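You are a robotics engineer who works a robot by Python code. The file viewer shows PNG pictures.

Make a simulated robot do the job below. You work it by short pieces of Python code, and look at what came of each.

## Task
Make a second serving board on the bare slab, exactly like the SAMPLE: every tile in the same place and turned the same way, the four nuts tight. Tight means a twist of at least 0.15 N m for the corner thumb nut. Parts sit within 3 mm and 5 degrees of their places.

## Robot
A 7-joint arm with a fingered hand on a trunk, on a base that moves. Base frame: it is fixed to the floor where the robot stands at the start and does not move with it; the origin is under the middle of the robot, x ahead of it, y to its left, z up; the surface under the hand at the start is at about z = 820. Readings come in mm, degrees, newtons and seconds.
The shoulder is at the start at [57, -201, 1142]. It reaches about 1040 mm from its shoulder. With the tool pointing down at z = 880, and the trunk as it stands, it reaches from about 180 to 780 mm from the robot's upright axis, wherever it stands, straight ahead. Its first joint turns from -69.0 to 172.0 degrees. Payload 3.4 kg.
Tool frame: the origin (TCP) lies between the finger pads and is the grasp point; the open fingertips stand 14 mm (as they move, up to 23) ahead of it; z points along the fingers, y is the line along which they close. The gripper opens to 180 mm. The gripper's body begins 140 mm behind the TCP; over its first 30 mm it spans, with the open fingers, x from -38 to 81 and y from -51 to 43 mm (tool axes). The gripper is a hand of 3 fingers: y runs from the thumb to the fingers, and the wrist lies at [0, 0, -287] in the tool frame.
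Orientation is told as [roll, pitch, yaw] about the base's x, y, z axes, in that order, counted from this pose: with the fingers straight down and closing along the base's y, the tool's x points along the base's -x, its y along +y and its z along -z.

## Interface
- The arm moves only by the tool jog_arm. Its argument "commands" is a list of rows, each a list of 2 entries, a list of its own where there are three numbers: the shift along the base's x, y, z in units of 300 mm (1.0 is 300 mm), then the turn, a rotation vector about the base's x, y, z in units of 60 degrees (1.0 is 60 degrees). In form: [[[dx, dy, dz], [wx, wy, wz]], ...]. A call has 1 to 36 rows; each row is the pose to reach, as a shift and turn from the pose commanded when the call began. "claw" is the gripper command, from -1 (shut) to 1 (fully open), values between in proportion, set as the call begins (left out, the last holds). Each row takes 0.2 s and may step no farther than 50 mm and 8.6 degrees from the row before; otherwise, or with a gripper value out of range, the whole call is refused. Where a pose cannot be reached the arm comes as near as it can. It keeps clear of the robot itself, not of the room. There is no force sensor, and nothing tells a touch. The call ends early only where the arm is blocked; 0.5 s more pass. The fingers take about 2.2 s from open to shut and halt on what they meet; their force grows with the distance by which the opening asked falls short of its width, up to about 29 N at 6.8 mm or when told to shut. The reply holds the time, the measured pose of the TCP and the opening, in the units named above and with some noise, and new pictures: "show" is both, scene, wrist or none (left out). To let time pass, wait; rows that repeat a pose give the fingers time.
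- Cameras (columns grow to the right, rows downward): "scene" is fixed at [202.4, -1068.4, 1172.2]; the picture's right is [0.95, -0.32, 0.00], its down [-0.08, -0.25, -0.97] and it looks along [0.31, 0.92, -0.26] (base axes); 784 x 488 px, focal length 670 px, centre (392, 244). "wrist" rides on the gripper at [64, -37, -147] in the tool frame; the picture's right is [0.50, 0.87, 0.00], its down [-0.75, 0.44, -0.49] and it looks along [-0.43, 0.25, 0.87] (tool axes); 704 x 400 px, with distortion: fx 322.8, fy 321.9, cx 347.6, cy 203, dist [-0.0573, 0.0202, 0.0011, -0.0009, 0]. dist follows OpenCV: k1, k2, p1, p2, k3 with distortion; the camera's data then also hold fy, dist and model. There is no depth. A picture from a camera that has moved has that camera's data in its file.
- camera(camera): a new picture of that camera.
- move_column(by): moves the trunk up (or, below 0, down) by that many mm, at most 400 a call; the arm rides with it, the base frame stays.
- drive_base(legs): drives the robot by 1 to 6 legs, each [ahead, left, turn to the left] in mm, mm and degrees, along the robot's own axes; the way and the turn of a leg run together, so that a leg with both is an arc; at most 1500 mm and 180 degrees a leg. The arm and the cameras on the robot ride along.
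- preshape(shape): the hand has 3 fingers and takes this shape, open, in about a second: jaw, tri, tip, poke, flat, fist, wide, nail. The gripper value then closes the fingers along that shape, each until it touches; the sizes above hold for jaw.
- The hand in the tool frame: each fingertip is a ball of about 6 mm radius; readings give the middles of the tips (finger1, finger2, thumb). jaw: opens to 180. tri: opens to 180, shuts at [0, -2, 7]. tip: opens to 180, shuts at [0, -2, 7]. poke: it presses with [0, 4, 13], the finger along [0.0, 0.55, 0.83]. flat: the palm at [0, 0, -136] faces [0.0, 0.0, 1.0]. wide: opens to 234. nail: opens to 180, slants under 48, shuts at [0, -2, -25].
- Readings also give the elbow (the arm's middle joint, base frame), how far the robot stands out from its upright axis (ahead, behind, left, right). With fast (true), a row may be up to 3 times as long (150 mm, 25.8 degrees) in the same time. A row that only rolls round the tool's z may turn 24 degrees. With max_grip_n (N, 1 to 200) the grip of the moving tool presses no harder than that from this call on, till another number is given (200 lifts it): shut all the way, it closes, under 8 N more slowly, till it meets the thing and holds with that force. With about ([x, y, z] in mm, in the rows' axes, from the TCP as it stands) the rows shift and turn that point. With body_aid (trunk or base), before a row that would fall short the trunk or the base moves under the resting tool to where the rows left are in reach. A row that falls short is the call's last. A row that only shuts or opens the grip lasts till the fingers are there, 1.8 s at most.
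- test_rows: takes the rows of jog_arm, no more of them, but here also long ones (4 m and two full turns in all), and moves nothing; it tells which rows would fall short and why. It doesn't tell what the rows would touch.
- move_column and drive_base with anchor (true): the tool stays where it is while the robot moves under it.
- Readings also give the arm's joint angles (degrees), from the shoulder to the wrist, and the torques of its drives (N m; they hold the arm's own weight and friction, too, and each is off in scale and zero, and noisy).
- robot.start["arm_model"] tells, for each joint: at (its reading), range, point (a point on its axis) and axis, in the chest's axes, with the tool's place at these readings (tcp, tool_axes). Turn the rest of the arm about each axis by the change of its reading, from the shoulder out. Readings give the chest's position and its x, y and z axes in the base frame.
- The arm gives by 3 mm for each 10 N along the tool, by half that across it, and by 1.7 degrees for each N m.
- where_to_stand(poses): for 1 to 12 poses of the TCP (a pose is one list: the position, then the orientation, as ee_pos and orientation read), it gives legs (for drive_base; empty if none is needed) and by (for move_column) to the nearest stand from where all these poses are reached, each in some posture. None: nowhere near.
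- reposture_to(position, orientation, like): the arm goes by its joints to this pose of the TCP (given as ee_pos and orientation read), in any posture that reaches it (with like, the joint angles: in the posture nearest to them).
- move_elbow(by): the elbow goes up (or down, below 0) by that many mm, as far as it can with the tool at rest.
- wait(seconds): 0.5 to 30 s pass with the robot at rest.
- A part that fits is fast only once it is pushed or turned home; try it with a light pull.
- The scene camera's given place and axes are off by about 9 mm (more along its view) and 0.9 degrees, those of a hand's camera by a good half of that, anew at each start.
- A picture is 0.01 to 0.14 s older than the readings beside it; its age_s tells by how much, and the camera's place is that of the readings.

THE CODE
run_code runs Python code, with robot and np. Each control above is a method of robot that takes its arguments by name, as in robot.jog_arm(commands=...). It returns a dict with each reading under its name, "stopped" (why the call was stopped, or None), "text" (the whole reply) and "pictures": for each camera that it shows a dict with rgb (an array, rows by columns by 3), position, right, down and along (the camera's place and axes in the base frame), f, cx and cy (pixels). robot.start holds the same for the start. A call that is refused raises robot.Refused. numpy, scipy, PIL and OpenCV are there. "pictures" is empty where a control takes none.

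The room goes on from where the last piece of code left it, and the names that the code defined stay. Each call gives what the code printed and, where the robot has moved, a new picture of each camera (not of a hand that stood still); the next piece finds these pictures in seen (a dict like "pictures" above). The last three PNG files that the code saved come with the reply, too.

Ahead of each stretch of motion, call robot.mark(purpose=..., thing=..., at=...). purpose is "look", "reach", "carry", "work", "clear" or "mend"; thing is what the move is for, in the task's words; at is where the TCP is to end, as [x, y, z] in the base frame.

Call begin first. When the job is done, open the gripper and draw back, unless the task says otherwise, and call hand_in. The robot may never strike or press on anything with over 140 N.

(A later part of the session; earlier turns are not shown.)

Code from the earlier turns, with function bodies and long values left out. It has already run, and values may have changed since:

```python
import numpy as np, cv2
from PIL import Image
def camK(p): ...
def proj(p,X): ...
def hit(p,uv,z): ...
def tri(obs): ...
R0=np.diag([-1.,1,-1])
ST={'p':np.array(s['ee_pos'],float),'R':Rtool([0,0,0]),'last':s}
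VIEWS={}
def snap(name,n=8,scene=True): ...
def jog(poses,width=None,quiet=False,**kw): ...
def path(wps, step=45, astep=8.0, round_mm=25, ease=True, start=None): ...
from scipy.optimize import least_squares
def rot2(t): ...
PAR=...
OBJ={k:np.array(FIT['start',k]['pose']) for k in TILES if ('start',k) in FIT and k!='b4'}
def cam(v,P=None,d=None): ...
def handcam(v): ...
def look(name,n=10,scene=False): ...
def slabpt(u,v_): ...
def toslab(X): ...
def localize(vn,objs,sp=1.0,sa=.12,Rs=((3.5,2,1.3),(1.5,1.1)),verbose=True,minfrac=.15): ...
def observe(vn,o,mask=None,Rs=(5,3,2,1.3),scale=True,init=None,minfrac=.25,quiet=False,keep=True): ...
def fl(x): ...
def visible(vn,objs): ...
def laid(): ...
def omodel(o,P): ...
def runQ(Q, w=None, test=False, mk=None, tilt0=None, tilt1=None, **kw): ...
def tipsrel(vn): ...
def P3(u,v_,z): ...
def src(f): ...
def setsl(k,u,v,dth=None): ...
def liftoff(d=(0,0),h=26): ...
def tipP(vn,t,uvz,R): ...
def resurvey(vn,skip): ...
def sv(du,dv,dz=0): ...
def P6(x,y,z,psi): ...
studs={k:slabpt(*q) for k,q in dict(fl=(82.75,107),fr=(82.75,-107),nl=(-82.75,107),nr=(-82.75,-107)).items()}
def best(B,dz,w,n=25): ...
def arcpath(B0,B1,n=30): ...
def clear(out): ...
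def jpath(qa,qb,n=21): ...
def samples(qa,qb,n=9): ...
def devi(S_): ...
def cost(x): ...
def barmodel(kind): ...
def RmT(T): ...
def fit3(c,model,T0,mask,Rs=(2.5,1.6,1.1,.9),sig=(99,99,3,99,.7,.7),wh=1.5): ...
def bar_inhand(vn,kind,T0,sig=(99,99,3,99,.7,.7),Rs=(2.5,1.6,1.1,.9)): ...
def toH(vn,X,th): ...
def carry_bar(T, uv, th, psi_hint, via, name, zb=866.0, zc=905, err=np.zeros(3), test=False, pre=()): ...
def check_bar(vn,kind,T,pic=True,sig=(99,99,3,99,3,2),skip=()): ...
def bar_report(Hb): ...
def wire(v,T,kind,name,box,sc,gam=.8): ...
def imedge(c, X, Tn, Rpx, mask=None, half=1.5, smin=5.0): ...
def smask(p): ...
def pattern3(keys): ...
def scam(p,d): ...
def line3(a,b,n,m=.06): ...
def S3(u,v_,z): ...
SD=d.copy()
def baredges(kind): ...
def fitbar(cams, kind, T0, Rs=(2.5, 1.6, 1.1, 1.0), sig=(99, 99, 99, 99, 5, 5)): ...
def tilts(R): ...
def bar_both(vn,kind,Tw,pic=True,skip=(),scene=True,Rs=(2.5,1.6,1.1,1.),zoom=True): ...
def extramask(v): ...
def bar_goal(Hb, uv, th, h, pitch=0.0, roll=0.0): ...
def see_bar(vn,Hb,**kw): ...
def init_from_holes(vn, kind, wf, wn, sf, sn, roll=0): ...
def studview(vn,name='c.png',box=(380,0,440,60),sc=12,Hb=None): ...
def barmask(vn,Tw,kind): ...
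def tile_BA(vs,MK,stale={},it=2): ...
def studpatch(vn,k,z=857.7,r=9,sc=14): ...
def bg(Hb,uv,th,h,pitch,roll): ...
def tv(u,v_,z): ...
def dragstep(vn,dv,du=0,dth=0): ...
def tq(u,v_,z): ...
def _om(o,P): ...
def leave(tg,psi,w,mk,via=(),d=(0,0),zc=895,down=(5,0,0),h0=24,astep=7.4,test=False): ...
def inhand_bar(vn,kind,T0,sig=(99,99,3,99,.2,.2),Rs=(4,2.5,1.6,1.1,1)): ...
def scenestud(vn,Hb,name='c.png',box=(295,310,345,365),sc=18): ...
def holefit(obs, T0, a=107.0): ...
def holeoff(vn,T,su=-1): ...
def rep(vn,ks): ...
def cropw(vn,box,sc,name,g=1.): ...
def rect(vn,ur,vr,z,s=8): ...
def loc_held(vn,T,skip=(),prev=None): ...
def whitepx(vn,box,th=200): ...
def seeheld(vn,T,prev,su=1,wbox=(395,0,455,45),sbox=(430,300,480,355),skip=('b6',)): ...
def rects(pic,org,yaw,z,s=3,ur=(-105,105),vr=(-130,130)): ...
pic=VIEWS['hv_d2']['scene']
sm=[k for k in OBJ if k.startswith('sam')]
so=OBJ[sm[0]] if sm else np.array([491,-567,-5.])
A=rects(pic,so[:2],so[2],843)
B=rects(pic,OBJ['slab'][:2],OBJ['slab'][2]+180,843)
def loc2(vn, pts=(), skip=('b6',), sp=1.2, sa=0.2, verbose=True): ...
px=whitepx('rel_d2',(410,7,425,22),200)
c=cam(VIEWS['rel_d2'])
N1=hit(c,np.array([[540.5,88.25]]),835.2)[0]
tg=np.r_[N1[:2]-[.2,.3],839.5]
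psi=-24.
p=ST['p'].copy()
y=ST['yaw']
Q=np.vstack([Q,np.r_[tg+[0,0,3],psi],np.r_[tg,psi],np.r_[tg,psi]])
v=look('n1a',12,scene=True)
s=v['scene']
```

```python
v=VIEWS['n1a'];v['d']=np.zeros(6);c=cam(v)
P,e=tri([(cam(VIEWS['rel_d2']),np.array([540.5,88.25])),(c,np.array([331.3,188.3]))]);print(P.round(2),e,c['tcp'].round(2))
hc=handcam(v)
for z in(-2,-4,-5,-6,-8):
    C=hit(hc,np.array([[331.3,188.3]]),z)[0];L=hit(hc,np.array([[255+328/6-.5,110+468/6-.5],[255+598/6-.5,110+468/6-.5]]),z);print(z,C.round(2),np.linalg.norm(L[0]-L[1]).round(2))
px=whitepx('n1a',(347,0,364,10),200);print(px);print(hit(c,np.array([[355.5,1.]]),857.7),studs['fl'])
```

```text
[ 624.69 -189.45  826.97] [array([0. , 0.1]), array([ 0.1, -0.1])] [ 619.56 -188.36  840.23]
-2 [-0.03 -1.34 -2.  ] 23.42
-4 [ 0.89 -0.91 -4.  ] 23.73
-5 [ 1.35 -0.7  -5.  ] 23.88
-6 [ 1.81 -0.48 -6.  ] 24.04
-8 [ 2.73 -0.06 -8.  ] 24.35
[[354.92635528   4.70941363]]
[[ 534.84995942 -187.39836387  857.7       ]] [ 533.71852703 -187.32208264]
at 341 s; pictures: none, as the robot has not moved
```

```python
p=ST['p']+np.r_[rot2(ST['yaw'])@[1.1,-.6],-3.2];R=ST['R']
r=jog([(p,R),(p,R)],quiet=True)
r=jog([(p,R),(p,R)],14,max_grip_n=8)
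v=look('n1b',12);cropw('n1b',(280,130,400,250),8,'b.png',.8)
st=studs['fl'];ZT_N=857.7+16.2   # TCP height at which the nut's underside meets the stud tip
tg=np.r_[st-[.3,.8],ZT_N+27];psi=-21.
Q=path([(np.r_[p[:2],880],ST['yaw']),(np.r_[(p[:2]+tg[:2])/2,905],-22.5),(tg,psi)],round_mm=18,step=28,start=(p+[0,0,12],ST['yaw']))
Q=np.vstack([np.r_[p+[0,0,4],ST['yaw']],np.r_[p+[0,0,12],ST['yaw']],Q,np.r_[tg,psi]])
r=runQ(Q,None,False,('carry','corner thumb nut',np.r_[st,ZT_N]))
v=look('n1c',14,scene=True);cropw('n1c',(280,115,400,235),8,'a.png',.8)
s=v['scene'];Image.fromarray(cv2.resize(s['rgb'][225:300,380:450].astype(np.uint8),None,fx=13,fy=13,interpolation=cv2.INTER_CUBIC)).save('c.png')
```

```text
t 343.8 ee [620.9, -191.7, 837.4] ori [-0.1, -0.1, -23.9] err [ 0.5 -0.5  1.1] w 19.8 stop None
   tips [[13.8, 7.8, 6.7], [-14.5, 8.6, 7.1], [0.1, -13.7, 7.1]] q [114.3, 78.3, 78.0, 91.9, -92.7, -85.2, -148.6] tau [-4.67, -5.61, -11.65, 0.16, -0.73, 0.1, -0.03]
t 346.0 ee [534.7, -188.7, 900.4] ori [0.1, 0.1, -20.8] err [ 1.3 -0.6 -0.5] w 19.4 stop None
   tips [[13.2, 7.8, 6.7], [-14.5, 8.6, 7.1], [0.1, -13.7, 7.1]] q [111.0, 79.6, 70.4, 104.2, -93.5, -95.6, -165.3] tau [-4.94, -3.54, -10.95, 0.08, -0.76, 0.19, 0.03]
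at 346 s; pictures: scene, wrist, b.png, a.png, c.png
```

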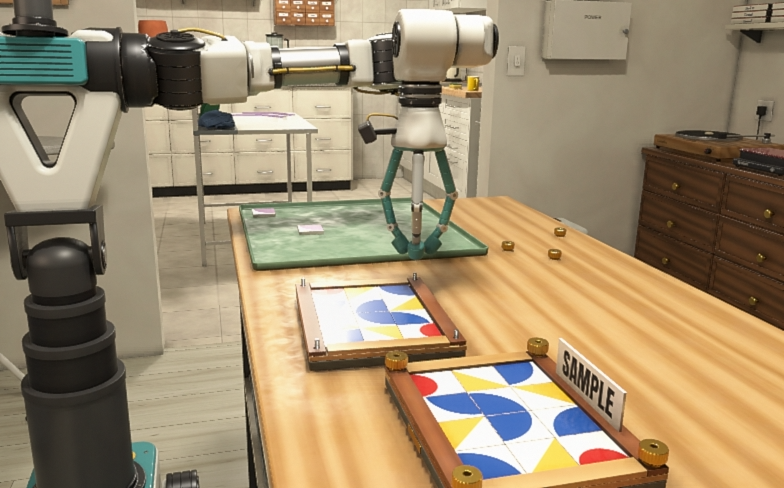

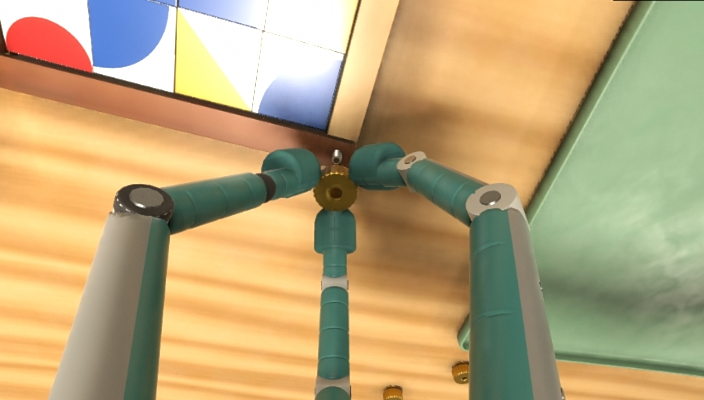

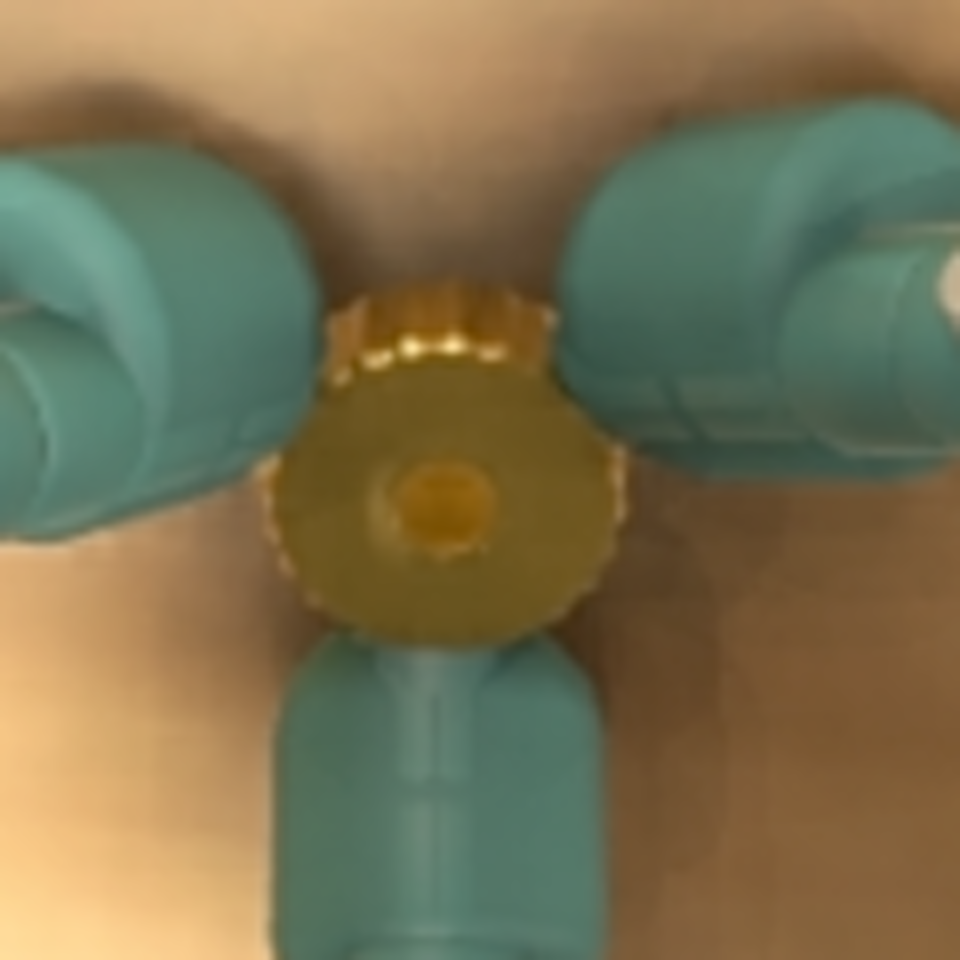

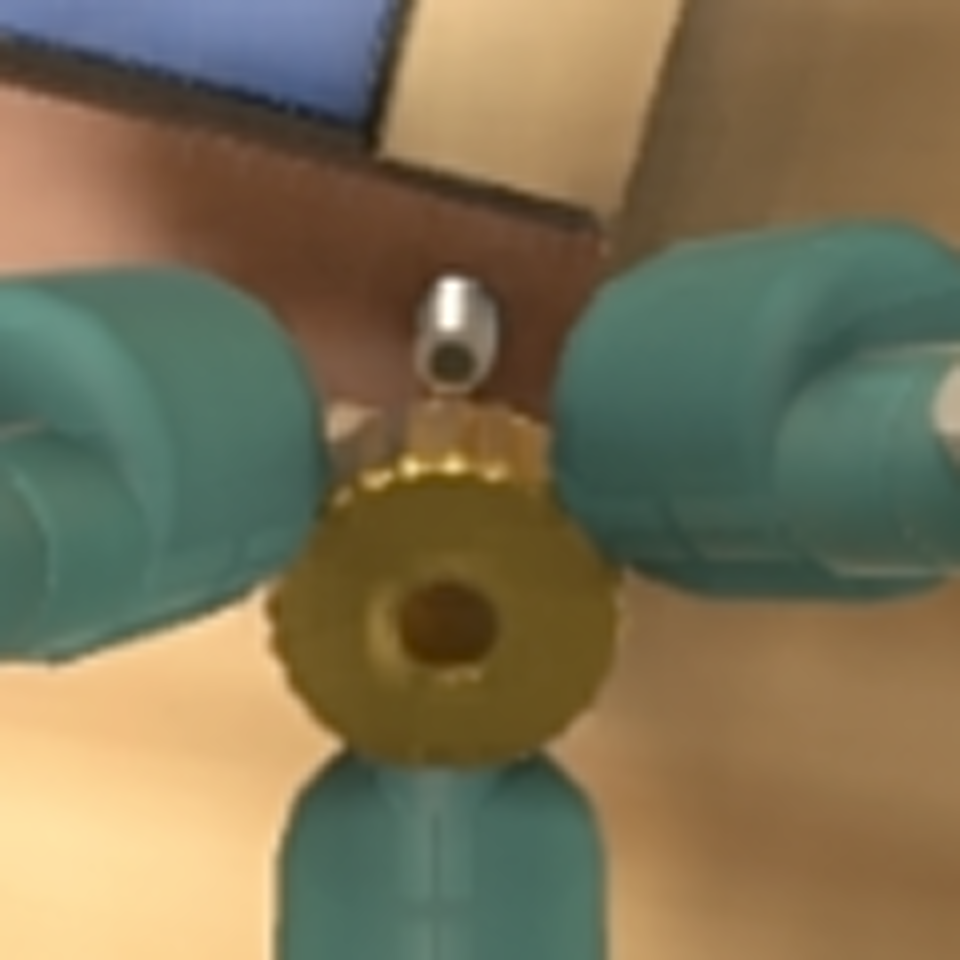

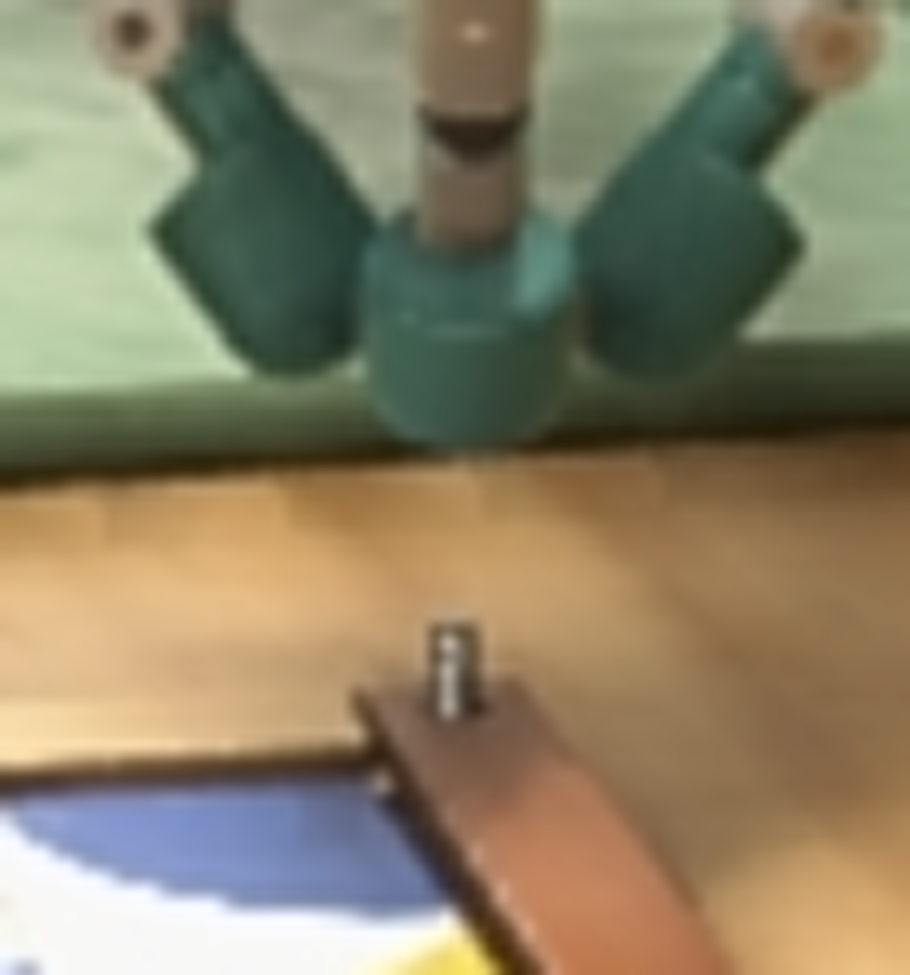

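```python
def circfit(c,P0,R,Rs=(2.5,1.5,1.1),arc=(0,360),mask=None,freeR=True,n=36):
    # horizontal circle at the height of P0, fitted to image edges
    a=np.radians(np.linspace(arc[0],arc[1],n,endpoint=False));U=np.c_[np.cos(a),np.sin(a),0*a];Tn=np.c_[-np.sin(a),np.cos(a),0*a];p=np.r_[P0[:2],R]
    for Rp in Rs:
        X=lambda p:np.r_[p[:2],P0[2]]+U*(p[2] if freeR else R)
        m,nn,ok,st=imedge(c,X(p),Tn,Rp,mask,half=.3,smin=2.)
        so=least_squares(lambda p:np.r_[((proj(c,X(p))-m)*nn).sum(1)[ok],(p[2]-R)*.2],p,loss='soft_l1',f_scale=.3);p=so.x
    return np.r_[p[:2],P0[2]],p[2],m[ok],np.std(so.fun)
F=loc2('n1c',skip=());rep('n1c',visible('n1c',laid()));v=VIEWS['n1c'];c=cam(v);hc=handcam(v)
S=hit(c,np.array([[336.1,159.75]]),857.7)[0];print('stud by ray',toslab(S).round(2))
S2,r2,m2,e2=circfit(c,S,1.7,Rs=(1.2,1.));print(toslab(S2).round(2),r2,e2)
for z in(-1.,-2.2,-3.4):
    C=hit(hc,np.array([[335.25,192.25]]),z)[0];C1,r1,m1,e1=circfit(hc,C,3.1);C2,r2,m2,e2=circfit(hc,C,12,arc=(-60,120));print(z,C.round(2),C1.round(2),round(r1,2),round(e1,2),C2.round(2),round(r2,2),round(e2,2))
RH=c['Rt']@R0;print('stud in hand',(RH.T@(S-c['tcp'])).round(2))
print('stud, two views',[np.round(x,2) for x in tri([(cam(VIEWS['rel_d2']),np.array([417.17,14.03])),(c,np.array([336.1,159.75]))])[:1]],studs['fl'])
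```

```text
n1c d [ 0.81 -0.14 -4.32 -0.89 -0.12 -0.61] tcp-cmd [ 1.8  -0.56 -4.75] ori [ -0.71  -0.4  -21.51] {'b6': 24, 'y1': 28, 'b5': 28, 'r1': 25} cost 42.4
    b6 [46.6, 71.9, -0.2] | y1 [46.6, 23.7, -0.3] | b5 [46.4, -23.9, -0.7] | r1 [46.6, -72.1, -0.7]
stud by ray [ 82.32 105.44]
[ 82.36 105.41] 1.732209670273826 0.06392501160334975
-1.0 [ 0.53  1.34 -1.  ] [ 0.71  1.53 -1.  ] 3.28 0.18 [ 0.67  1.33 -1.  ] 11.33 0.28
-2.2 [ 1.09  1.62 -2.2 ] [ 1.27  1.81 -2.2 ] 3.3 0.18 [ 1.23  1.61 -2.2 ] 11.42 0.28
-3.4 [ 1.65  1.9  -3.4 ] [ 1.84  2.09 -3.4 ] 3.33 0.18 [ 1.79  1.89 -3.4 ] 11.51 0.28
stud in hand [ -2.18  -0.42 -38.44]
stud, two views [array([ 534.83, -188.2 ,  853.81])] [ 533.71852703 -187.32208264]
at 346 s; pictures: none, as the robot has not moved
```

```python
def hv(dx,dy,dz=0): return np.r_[rot2(ST['yaw'])@[dx,dy],dz]
p=ST['p'].copy();R=ST['R'];d=hv(-2.7,-1.7)
r=jog([(p+d*.6+[0,0,-7],R),(p+d+[0,0,-15],R),(p+d+[0,0,-20],R),(p+d+[0,0,-20],R)])
def locrel(vn,ref,objs=None,sp=(2,2,.8),sa=.07):
    # like localize, with the prior centred on the correction of a view just before
    v=VIEWS[vn];d0=VIEWS[ref]['d'].copy();v['d']=d0.copy();v.setdefault('mask0',v['mask'].copy());v['mask']=v['mask0']|extramask(v)
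    objs=objs or visible(vn,laid());K,dd=camK(v)
    for R_ in((3,2,1.3),(1.5,1.1)):
        F={o:f for o in objs for f in[observe(vn,o,Rs=R_,scale=False,quiet=True,keep=False,minfrac=.15)] if f is not None}
        Mo={o:omodel(o,PAR) for o in F};und={}
        for o,f in F.items():
            n=cv2.undistortPointsIter(f['uv'][f['good']].reshape(-1,1,2),K,dd,None,None,(3,50,1e-9)).reshape(-1,2);und[o]=np.c_[n,np.ones(len(n))]
        def res(d):
            c=cam(v,None,d);out=[]
            for o,f in F.items():
                g=f['good'];M,N,z=Mo[o];zz=z[g] if np.ndim(z) else z
                r=und[o]@np.array([c['right'],c['down'],c['along']]);t=(zz-c['position'][2])/r[:,2];X=c['position'][:2]+r[:,:2]*t[:,None]
                e=(((X-OBJ[o][:2])@rot2(OBJ[o][2])-M[g])*N[g]).sum(1);out.append(e/(t/322)/.25*min(1,np.sqrt(16/len(e))))
            return np.concatenate(out+[(d-d0)/np.r_[sp,[sa]*3]])
        so=least_squares(res,v['d'],loss='soft_l1',f_scale=2.);v['d']=so.x
    c=cam(v);print(vn,'d',v['d'].round(2),'tcp-cmd',(c['tcp']-v['cmd'][0]).round(2),{o:f['n'] for o,f in F.items()},'cost',round(so.cost,1));return F
def inH(vn,P): c=cam(VIEWS[vn]);return (c['Rt']@R0).T@(P-c['tcp'])
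def scrop(vn,box,sc,name=None):
    x0,y0,x1,y1=box;im=cv2.resize(VIEWS[vn]['scene']['rgb'][y0:y1,x0:x1].clip(0,255).astype(np.uint8),None,fx=sc,fy=sc,interpolation=cv2.INTER_CUBIC)
    if name: Image.fromarray(im).save(name)
    return im
Sfl=np.r_[slabpt(82.5,105.5),857.7]
v=look('n1d',14,scene=True);locrel('n1d','n1c');print('stud in hand',inH('n1c',Sfl).round(2),inH('n1d',Sfl).round(2))
cropw('n1d',(280,115,400,235),8,'a.png',.8);scrop('n1d',(380,225,450,300),13,'c.png');
```

```text
t 347.0 ee [531.2, -190.1, 880.2] ori [0.1, 0.2, -20.8] err [ 0.9 -1.4 -0.7] w 19.4 stop None
   tips [[13.2, 7.8, 6.7], [-14.5, 8.6, 7.1], [0.1, -13.7, 7.1]] q [112.1, 79.5, 72.5, 104.8, -93.0, -92.5, -165.8] tau [-5.27, -4.91, -10.83, 0.42, -0.68, 0.34, 0.06]
n1d d [ 0.83  0.11 -4.04 -0.94 -0.14 -0.67] tcp-cmd [ 1.65 -1.12 -4.81] {'b6': 26, 'y1': 28, 'b5': 28, 'r1': 15} cost 32.0
stud in hand [ -2.02  -0.32 -38.44] [  0.76   1.73 -18.37]
at 347 s; pictures: scene, wrist, a.png, c.png
```

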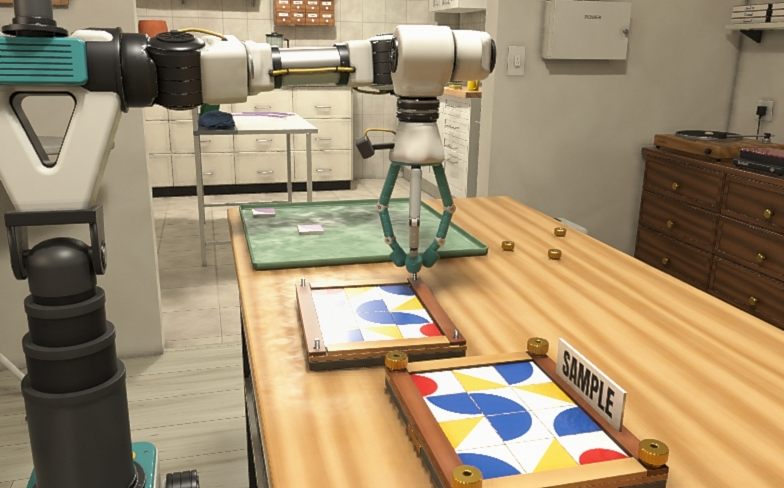

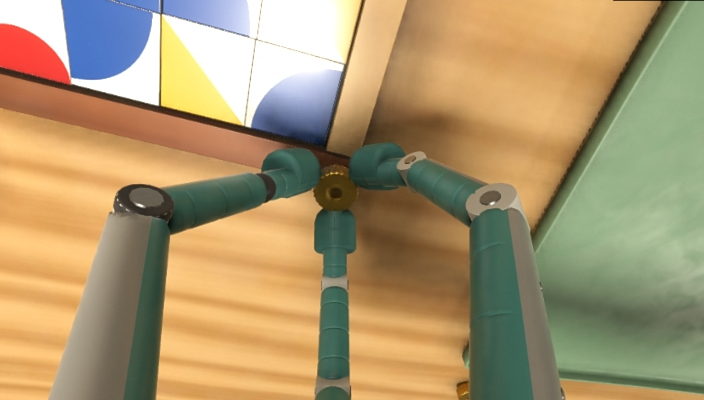

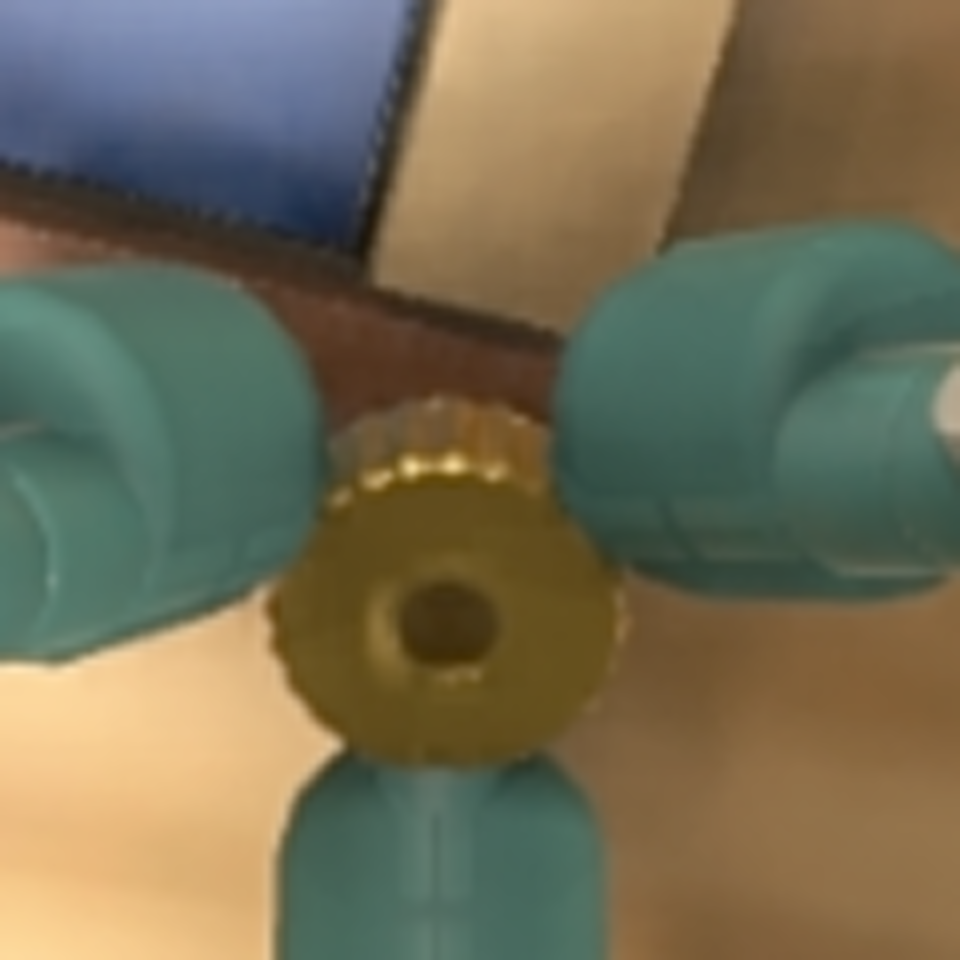

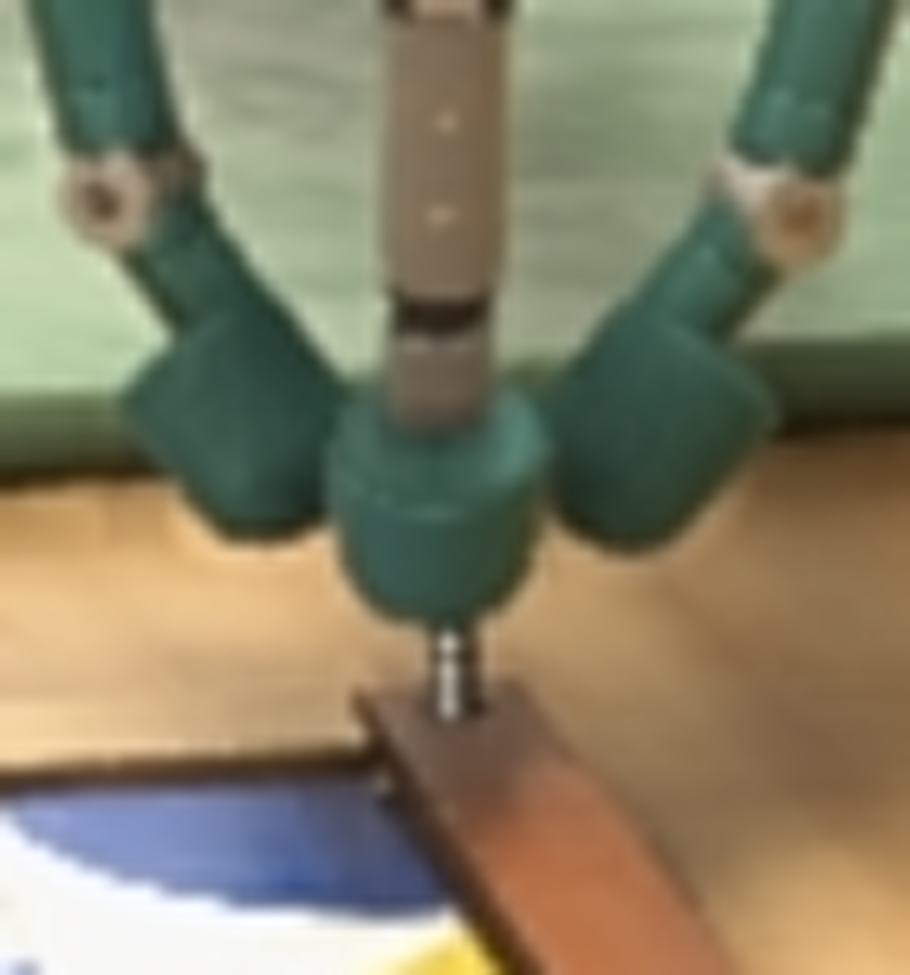

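```python
robot.mark(purpose='carry',thing='corner thumb nut',at=fl(ST['p']+[0,0,-5]))
def nutH(vn,z=-1.8):
    hc=handcam(VIEWS[vn]);C=hit(hc,np.array([[335.25,192.25]]),z)[0];C1,r1,m1,e1=circfit(hc,C,3.25,Rs=(4,2.5,1.5,1.1));C2,r2,m2,e2=circfit(hc,C1,11.4,arc=(-60,120))
    print('nut: bore',C1.round(2),round(r1,2),'rim',C2.round(2),round(r2,2),'px',proj(hc,C1[None])[0].round(2));return C1,C2
nutH('n1d')
p=ST['p'].copy();R=ST['R']
r=jog([(p+hv(.15,0,-2.5),R),(p+hv(.2,0,-4.5),R),(p+hv(.2,0,-4.5),R)])
v=look('n1e',14,scene=True);locrel('n1e','n1d');print('stud in hand',inH('n1e',Sfl).round(2));nutH('n1e')
Image.fromarray(np.hstack([cropw(k,(295,145,375,225),8,None,.8) for k in('n1d','n1e')])).save('a.png');scrop('n1e',(380,225,450,300),13,'c.png');
print(VIEWS['n1e'].keys())
```

```text
nut: bore [ 1.09  1.73 -1.8 ] 3.3 rim [ 1.24  1.54 -1.8 ] 11.25 px [335.42 192.69]
t 347.7 ee [531.5, -189.3, 877.1] ori [0.1, 0.2, -20.8] err [ 1.  -0.5  0.7] w 19.5 stop None
   tips [[13.2, 7.8, 6.7], [-14.5, 8.6, 7.1], [0.1, -13.7, 7.1]] q [112.3, 79.6, 72.8, 104.8, -92.9, -92.0, -165.8] tau [-4.99, -4.09, -10.92, 1.18, -0.58, 0.26, 0.07]
n1e d [ 0.72 -0.82 -4.23 -0.94 -0.17 -0.68] tcp-cmd [ 1.61 -1.36 -3.57] {'b6': 27, 'y1': 28, 'b5': 28, 'r1': 14} cost 32.2
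stud in hand [  0.51   1.93 -15.11]
nut: bore [ 1.17  1.66 -1.8 ] 3.31 rim [ 1.28  1.4  -1.8 ] 11.23 px [335.23 192.75]
dict_keys(['position', 'right', 'down', 'along', 'f', 'cx', 'cy', 'fy', 'dist', 'model', 'age_s', 'rgb', 'ee', 'ori', 'tips', 'cmd', 'q', 'scene', 'mask', 'd', 'mask0', 'tp'])
at 348 s; pictures: scene, wrist, a.png, c.png
```

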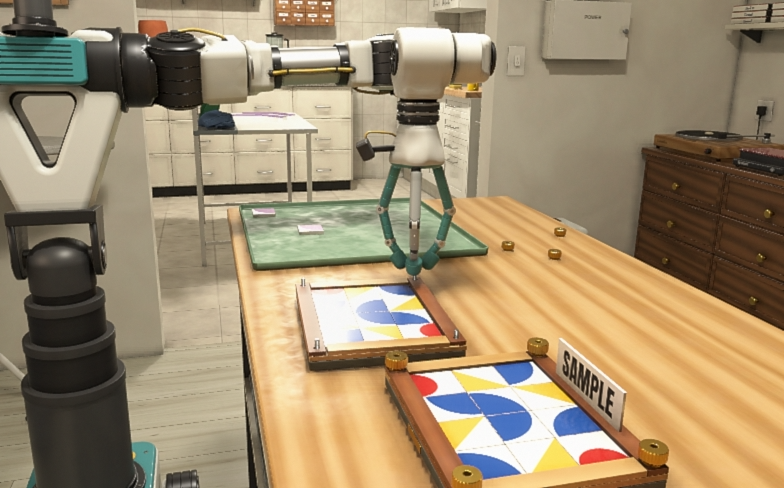

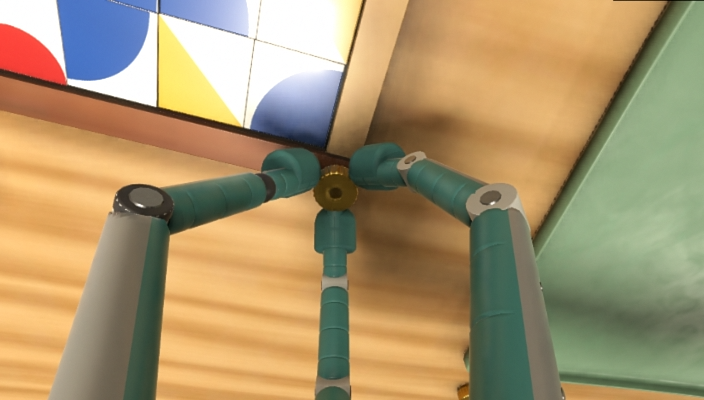

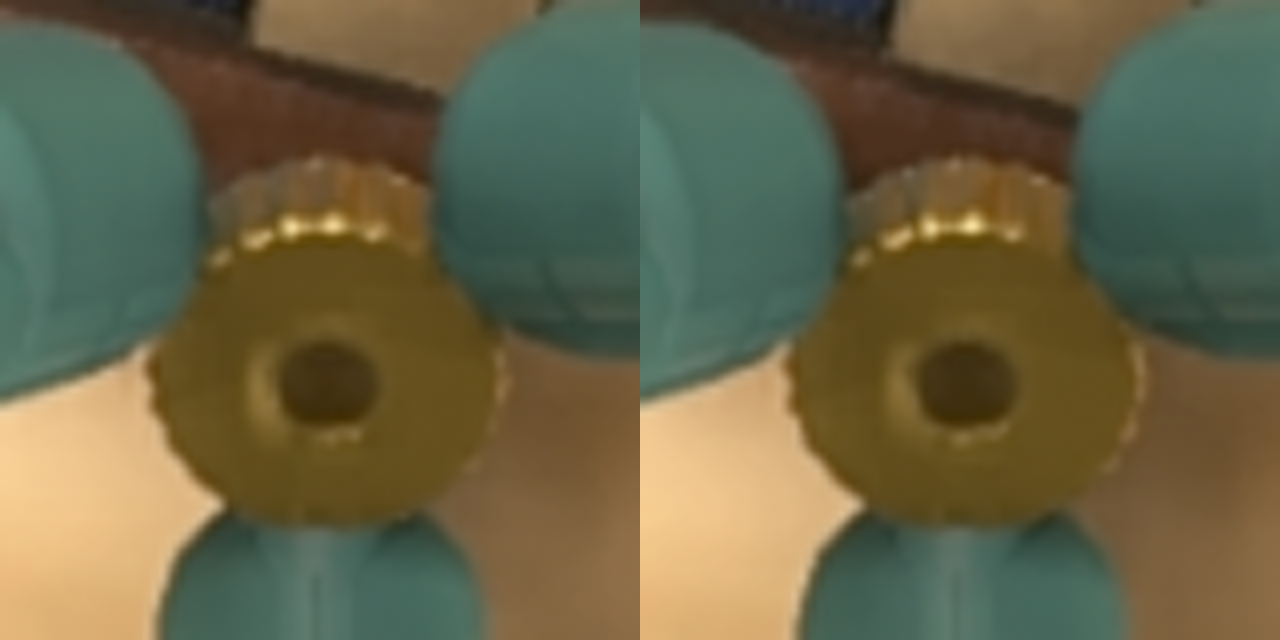

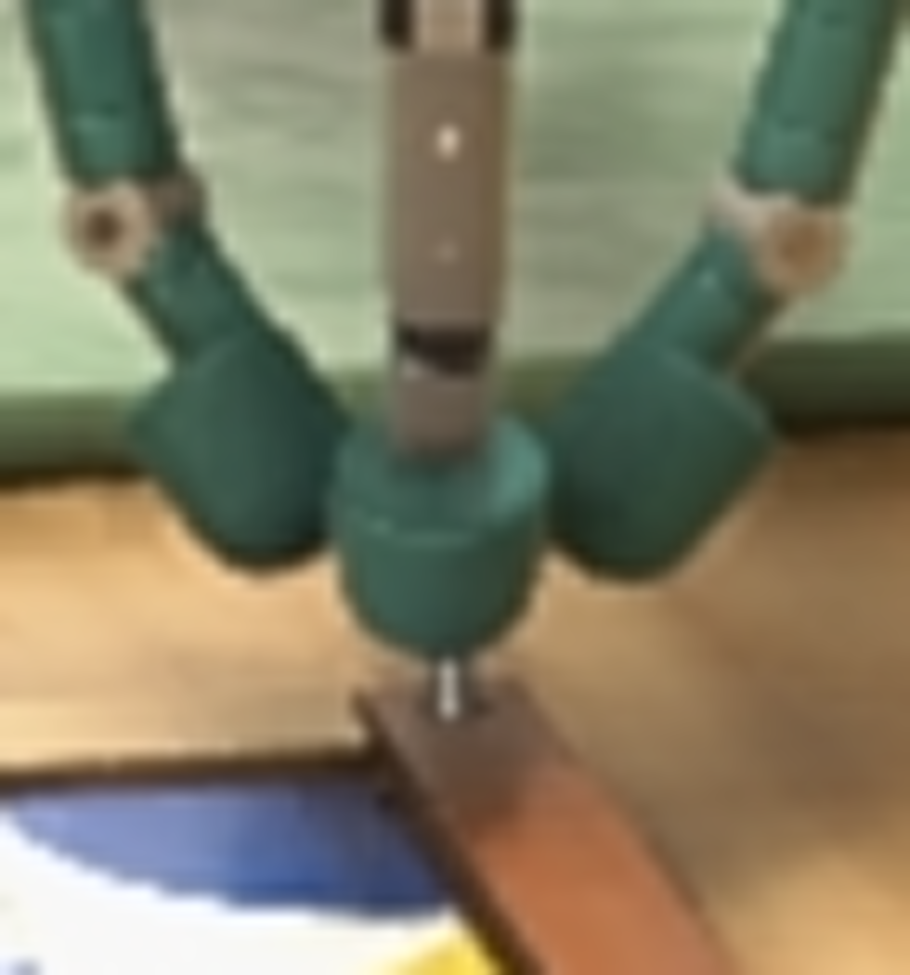

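```python
p=ST['p'].copy();R=ST['R']
r=jog([(p+hv(-.1,0,-1.5),R),(p+hv(-.1,0,-3),R),(p+hv(-.1,0,-3),R)])
v=look('n1f',14,scene=True);locrel('n1f','n1e');print('stud in hand',inH('n1f',Sfl).round(2));nutH('n1f')
Image.fromarray(np.hstack([cropw(k,(295,145,375,225),8,None,.8) for k in('n1e','n1f')])).save('a.png');scrop('n1f',(380,225,450,300),13,'c.png');
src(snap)
```

```text
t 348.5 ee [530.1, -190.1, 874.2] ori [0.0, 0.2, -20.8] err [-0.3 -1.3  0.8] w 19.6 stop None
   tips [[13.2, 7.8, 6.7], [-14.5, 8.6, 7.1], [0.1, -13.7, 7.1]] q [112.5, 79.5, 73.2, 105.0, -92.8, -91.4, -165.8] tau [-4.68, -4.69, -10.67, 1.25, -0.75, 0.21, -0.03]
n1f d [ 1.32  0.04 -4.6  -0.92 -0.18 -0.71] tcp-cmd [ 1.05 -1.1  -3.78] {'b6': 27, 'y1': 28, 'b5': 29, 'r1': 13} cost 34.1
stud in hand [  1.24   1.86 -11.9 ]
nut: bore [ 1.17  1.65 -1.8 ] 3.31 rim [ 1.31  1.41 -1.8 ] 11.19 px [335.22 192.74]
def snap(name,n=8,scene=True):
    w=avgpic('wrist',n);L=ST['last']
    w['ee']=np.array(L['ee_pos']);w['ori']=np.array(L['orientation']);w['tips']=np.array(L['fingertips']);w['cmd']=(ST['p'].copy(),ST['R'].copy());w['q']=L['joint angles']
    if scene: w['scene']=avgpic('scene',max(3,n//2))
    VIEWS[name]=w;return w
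at 349 s; pictures: scene, wrist, a.png, c.png
```

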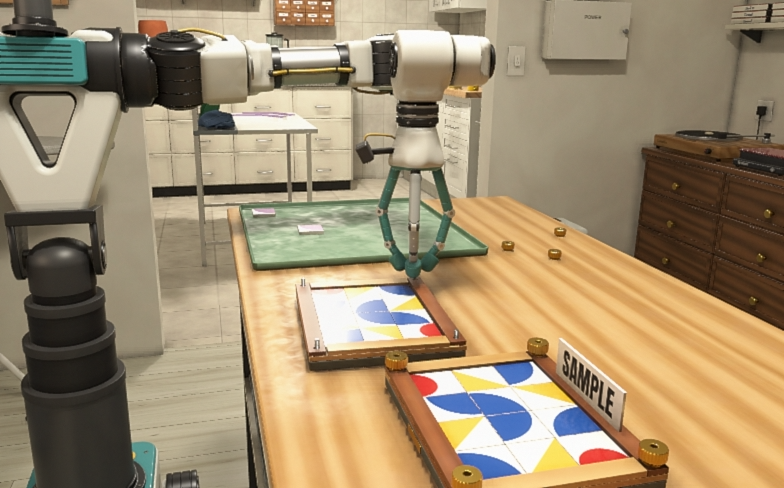

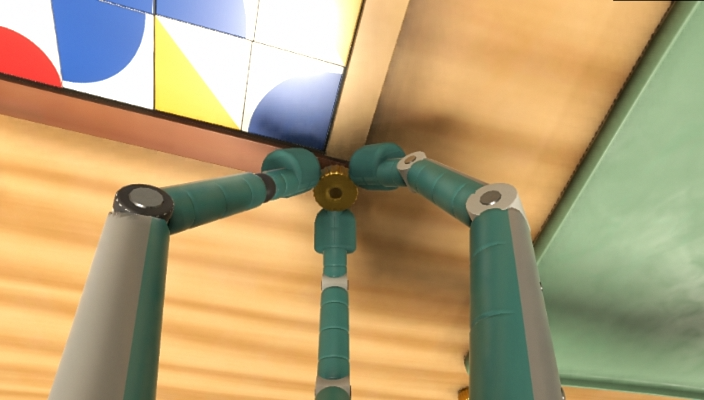

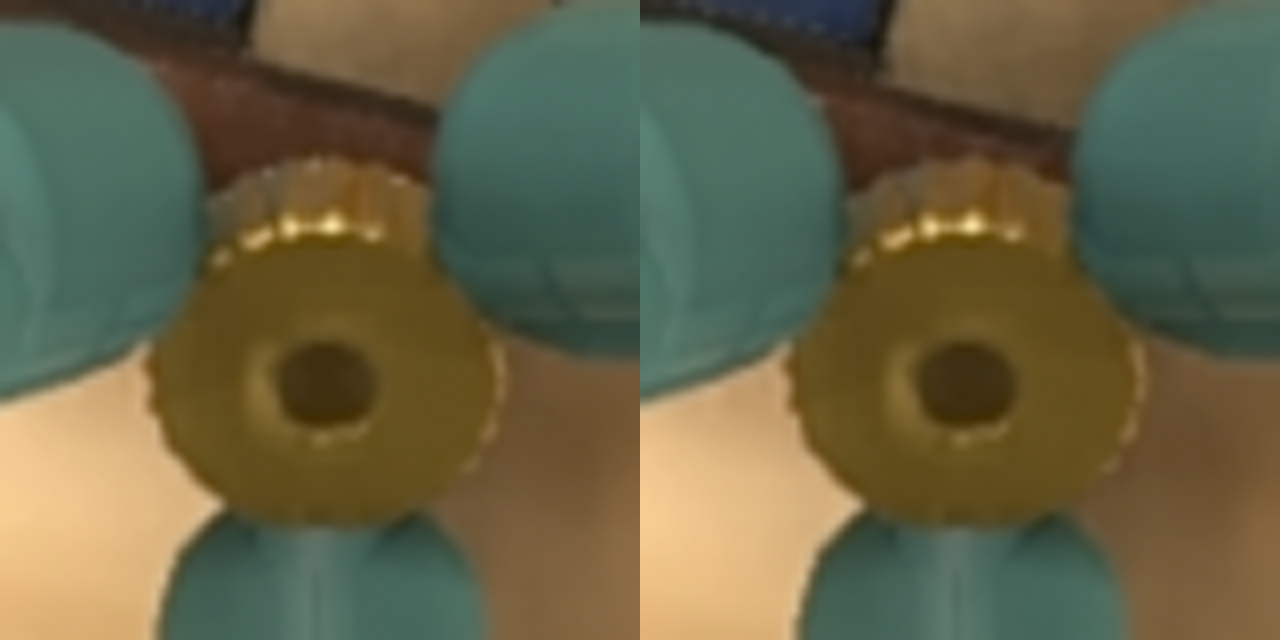

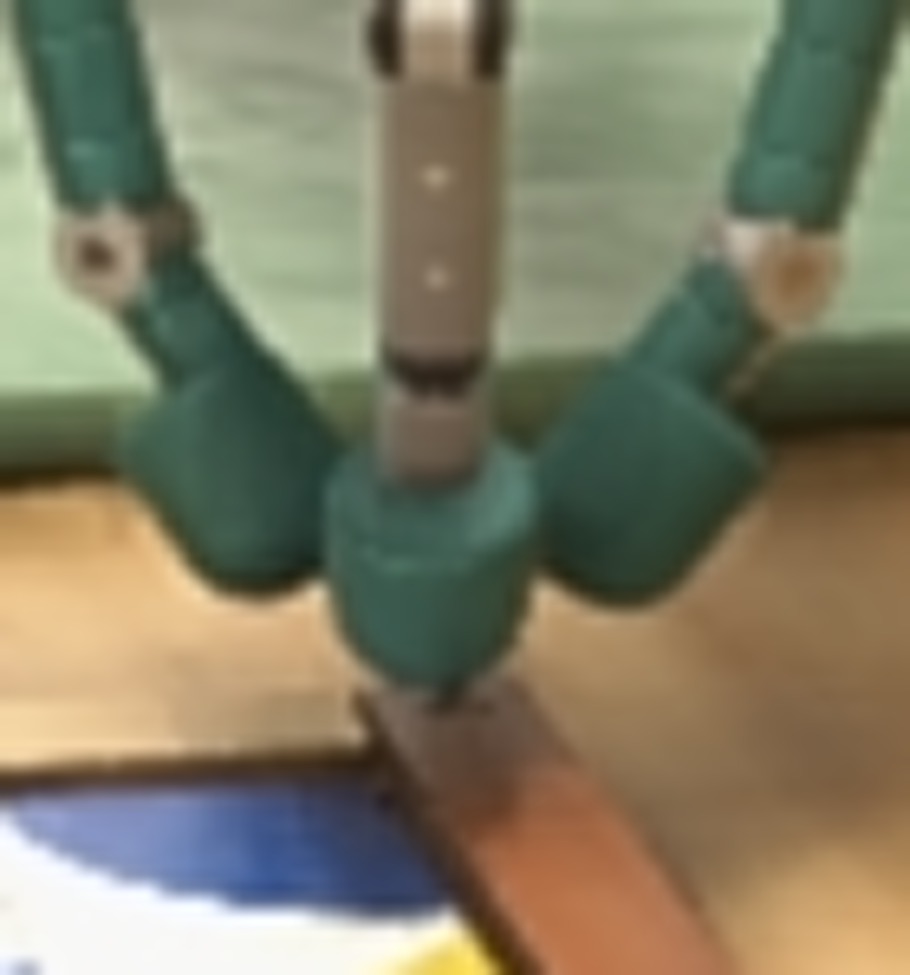

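```python
p=ST['p'].copy();R=ST['R']
r=jog([(p+hv(.1,0,-1.5),R),(p+hv(.1,0,-3),R),(p+hv(.1,0,-3),R)])
v=look('n1g',14,scene=True);locrel('n1g','n1f');print('stud in hand',inH('n1g',Sfl).round(2));nutH('n1g')
Image.fromarray(np.hstack([cropw(k,(295,145,375,225),8,None,.8) for k in('n1f','n1g')])).save('a.png');scrop('n1g',(380,225,450,300),13,'c.png');
rr=robot.camera(camera='wrist');print([k for k in rr]);print(rr['text'][:600])
```

```text
t 349.2 ee [529.5, -188.4, 873.1] ori [0.0, 0.1, -20.8] err [-1.   0.4  2.7] w 20.1 stop None
   tips [[13.2, 7.8, 6.7], [-13.7, 7.3, 5.6], [0.1, -13.7, 7.1]] q [112.6, 79.4, 73.3, 105.1, -92.8, -91.0, -165.9] tau [-2.59, -3.37, -8.65, 0.33, -0.21, 0.32, -0.03]
n1g d [ 1.52 -1.23 -4.6  -0.89 -0.2  -0.7 ] tcp-cmd [ 0.47 -0.85 -1.86] {'b6': 28, 'y1': 28, 'b5': 29, 'r1': 12} cost 37.1
stud in hand [  1.77   1.83 -10.83]
nut: bore [ 1.45  1.51 -1.8 ] 3.47 rim [ 1.92  1.63 -1.8 ] 11.24 px [334.72 193.03]
['stopped', 'text', 'taken', 'pictures']
taken
at 349 s; pictures: scene, wrist, a.png, c.png
```

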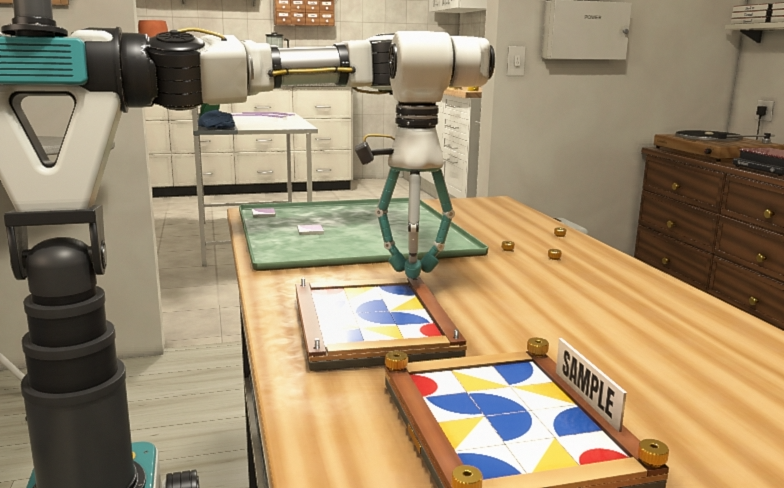

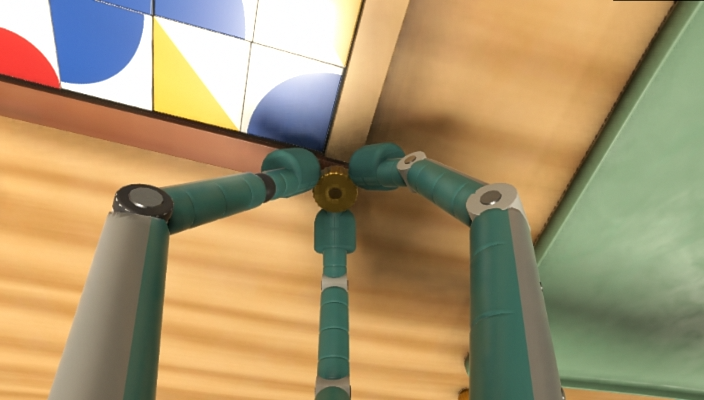

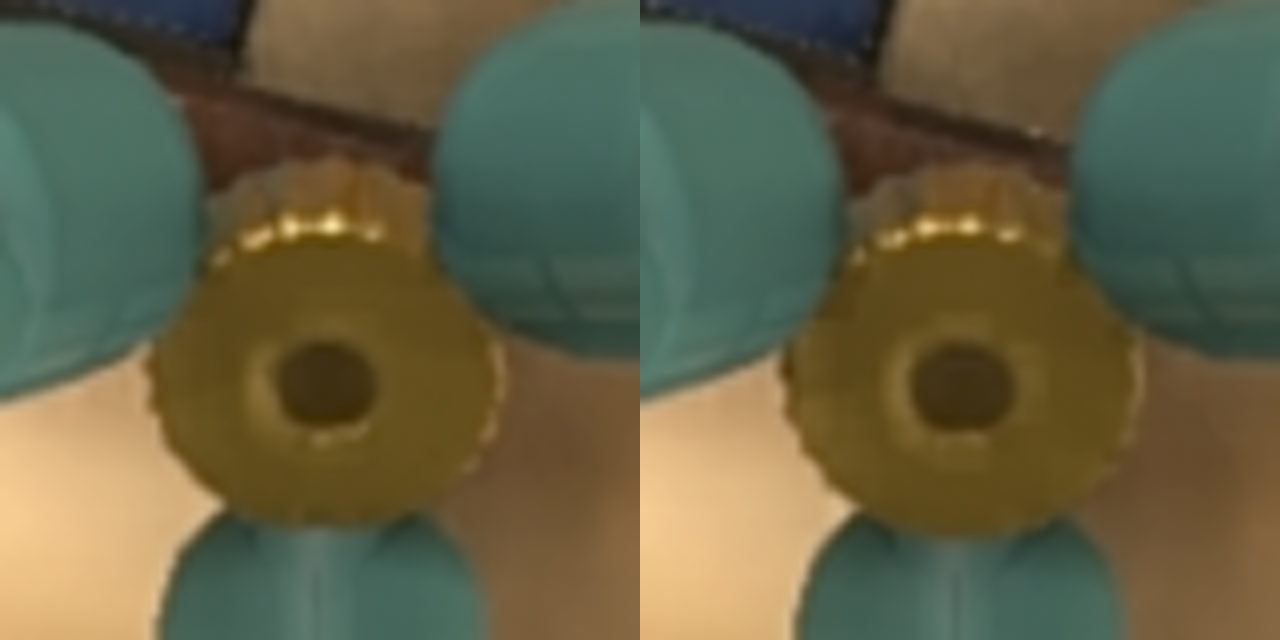

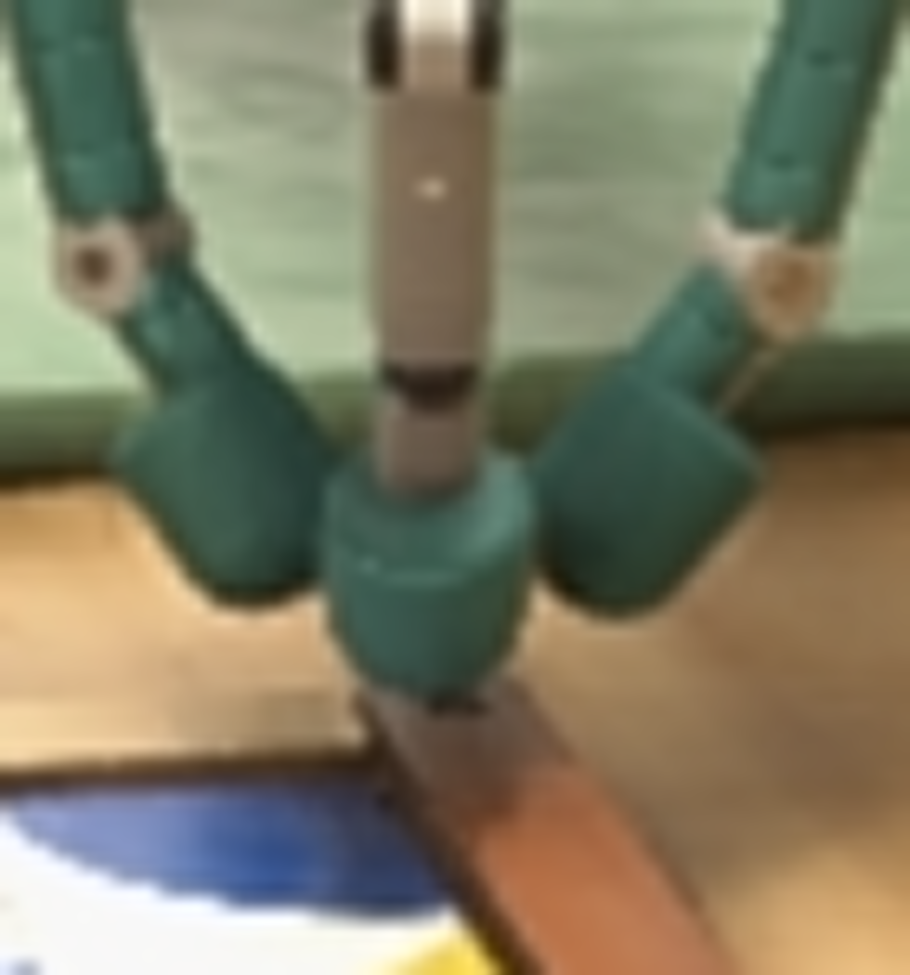

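```python
robot.mark(purpose='work',thing='corner thumb nut',at=fl(np.r_[studs['fl'],864]))
p=ST['p'].copy();R=ST['R']
r=jog([(p+hv(1.2,.7,.6),R),(p+hv(1.2,.7,.6),R)])
v=look('n1h',14,scene=True);locrel('n1h','n1g');print('stud in hand',inH('n1h',Sfl).round(2));nutH('n1h')
Image.fromarray(np.hstack([cropw(k,(295,145,375,225),8,None,.8) for k in('n1g','n1h')])).save('a.png');scrop('n1h',(380,225,450,300),13,'c.png');
```

```text
t 349.8 ee [530.7, -189.1, 874.4] ori [0.0, 0.1, -21.2] err [-1.1 -0.5  3.4] w 20.2 stop None
   tips [[13.7, 8.3, 6.8], [-13.7, 7.3, 5.6], [0.1, -13.7, 7.1]] q [112.6, 79.4, 73.4, 104.8, -92.9, -91.1, -165.5] tau [-3.72, -5.28, -9.12, -0.05, 0.09, 0.14, 0.07]
n1h d [ 0.98 -0.6  -5.55 -0.89 -0.21 -0.56] tcp-cmd [-0.13 -1.2  -2.35] {'b6': 28, 'y1': 28, 'b5': 28, 'r1': 12} cost 36.6
stud in hand [  1.01   1.66 -10.94]
nut: bore [ 1.28  1.47 -1.8 ] 3.44 rim [ 1.6   1.41 -1.8 ] 11.23 px [334.8  192.75]
at 350 s; pictures: scene, wrist, a.png, c.png
```

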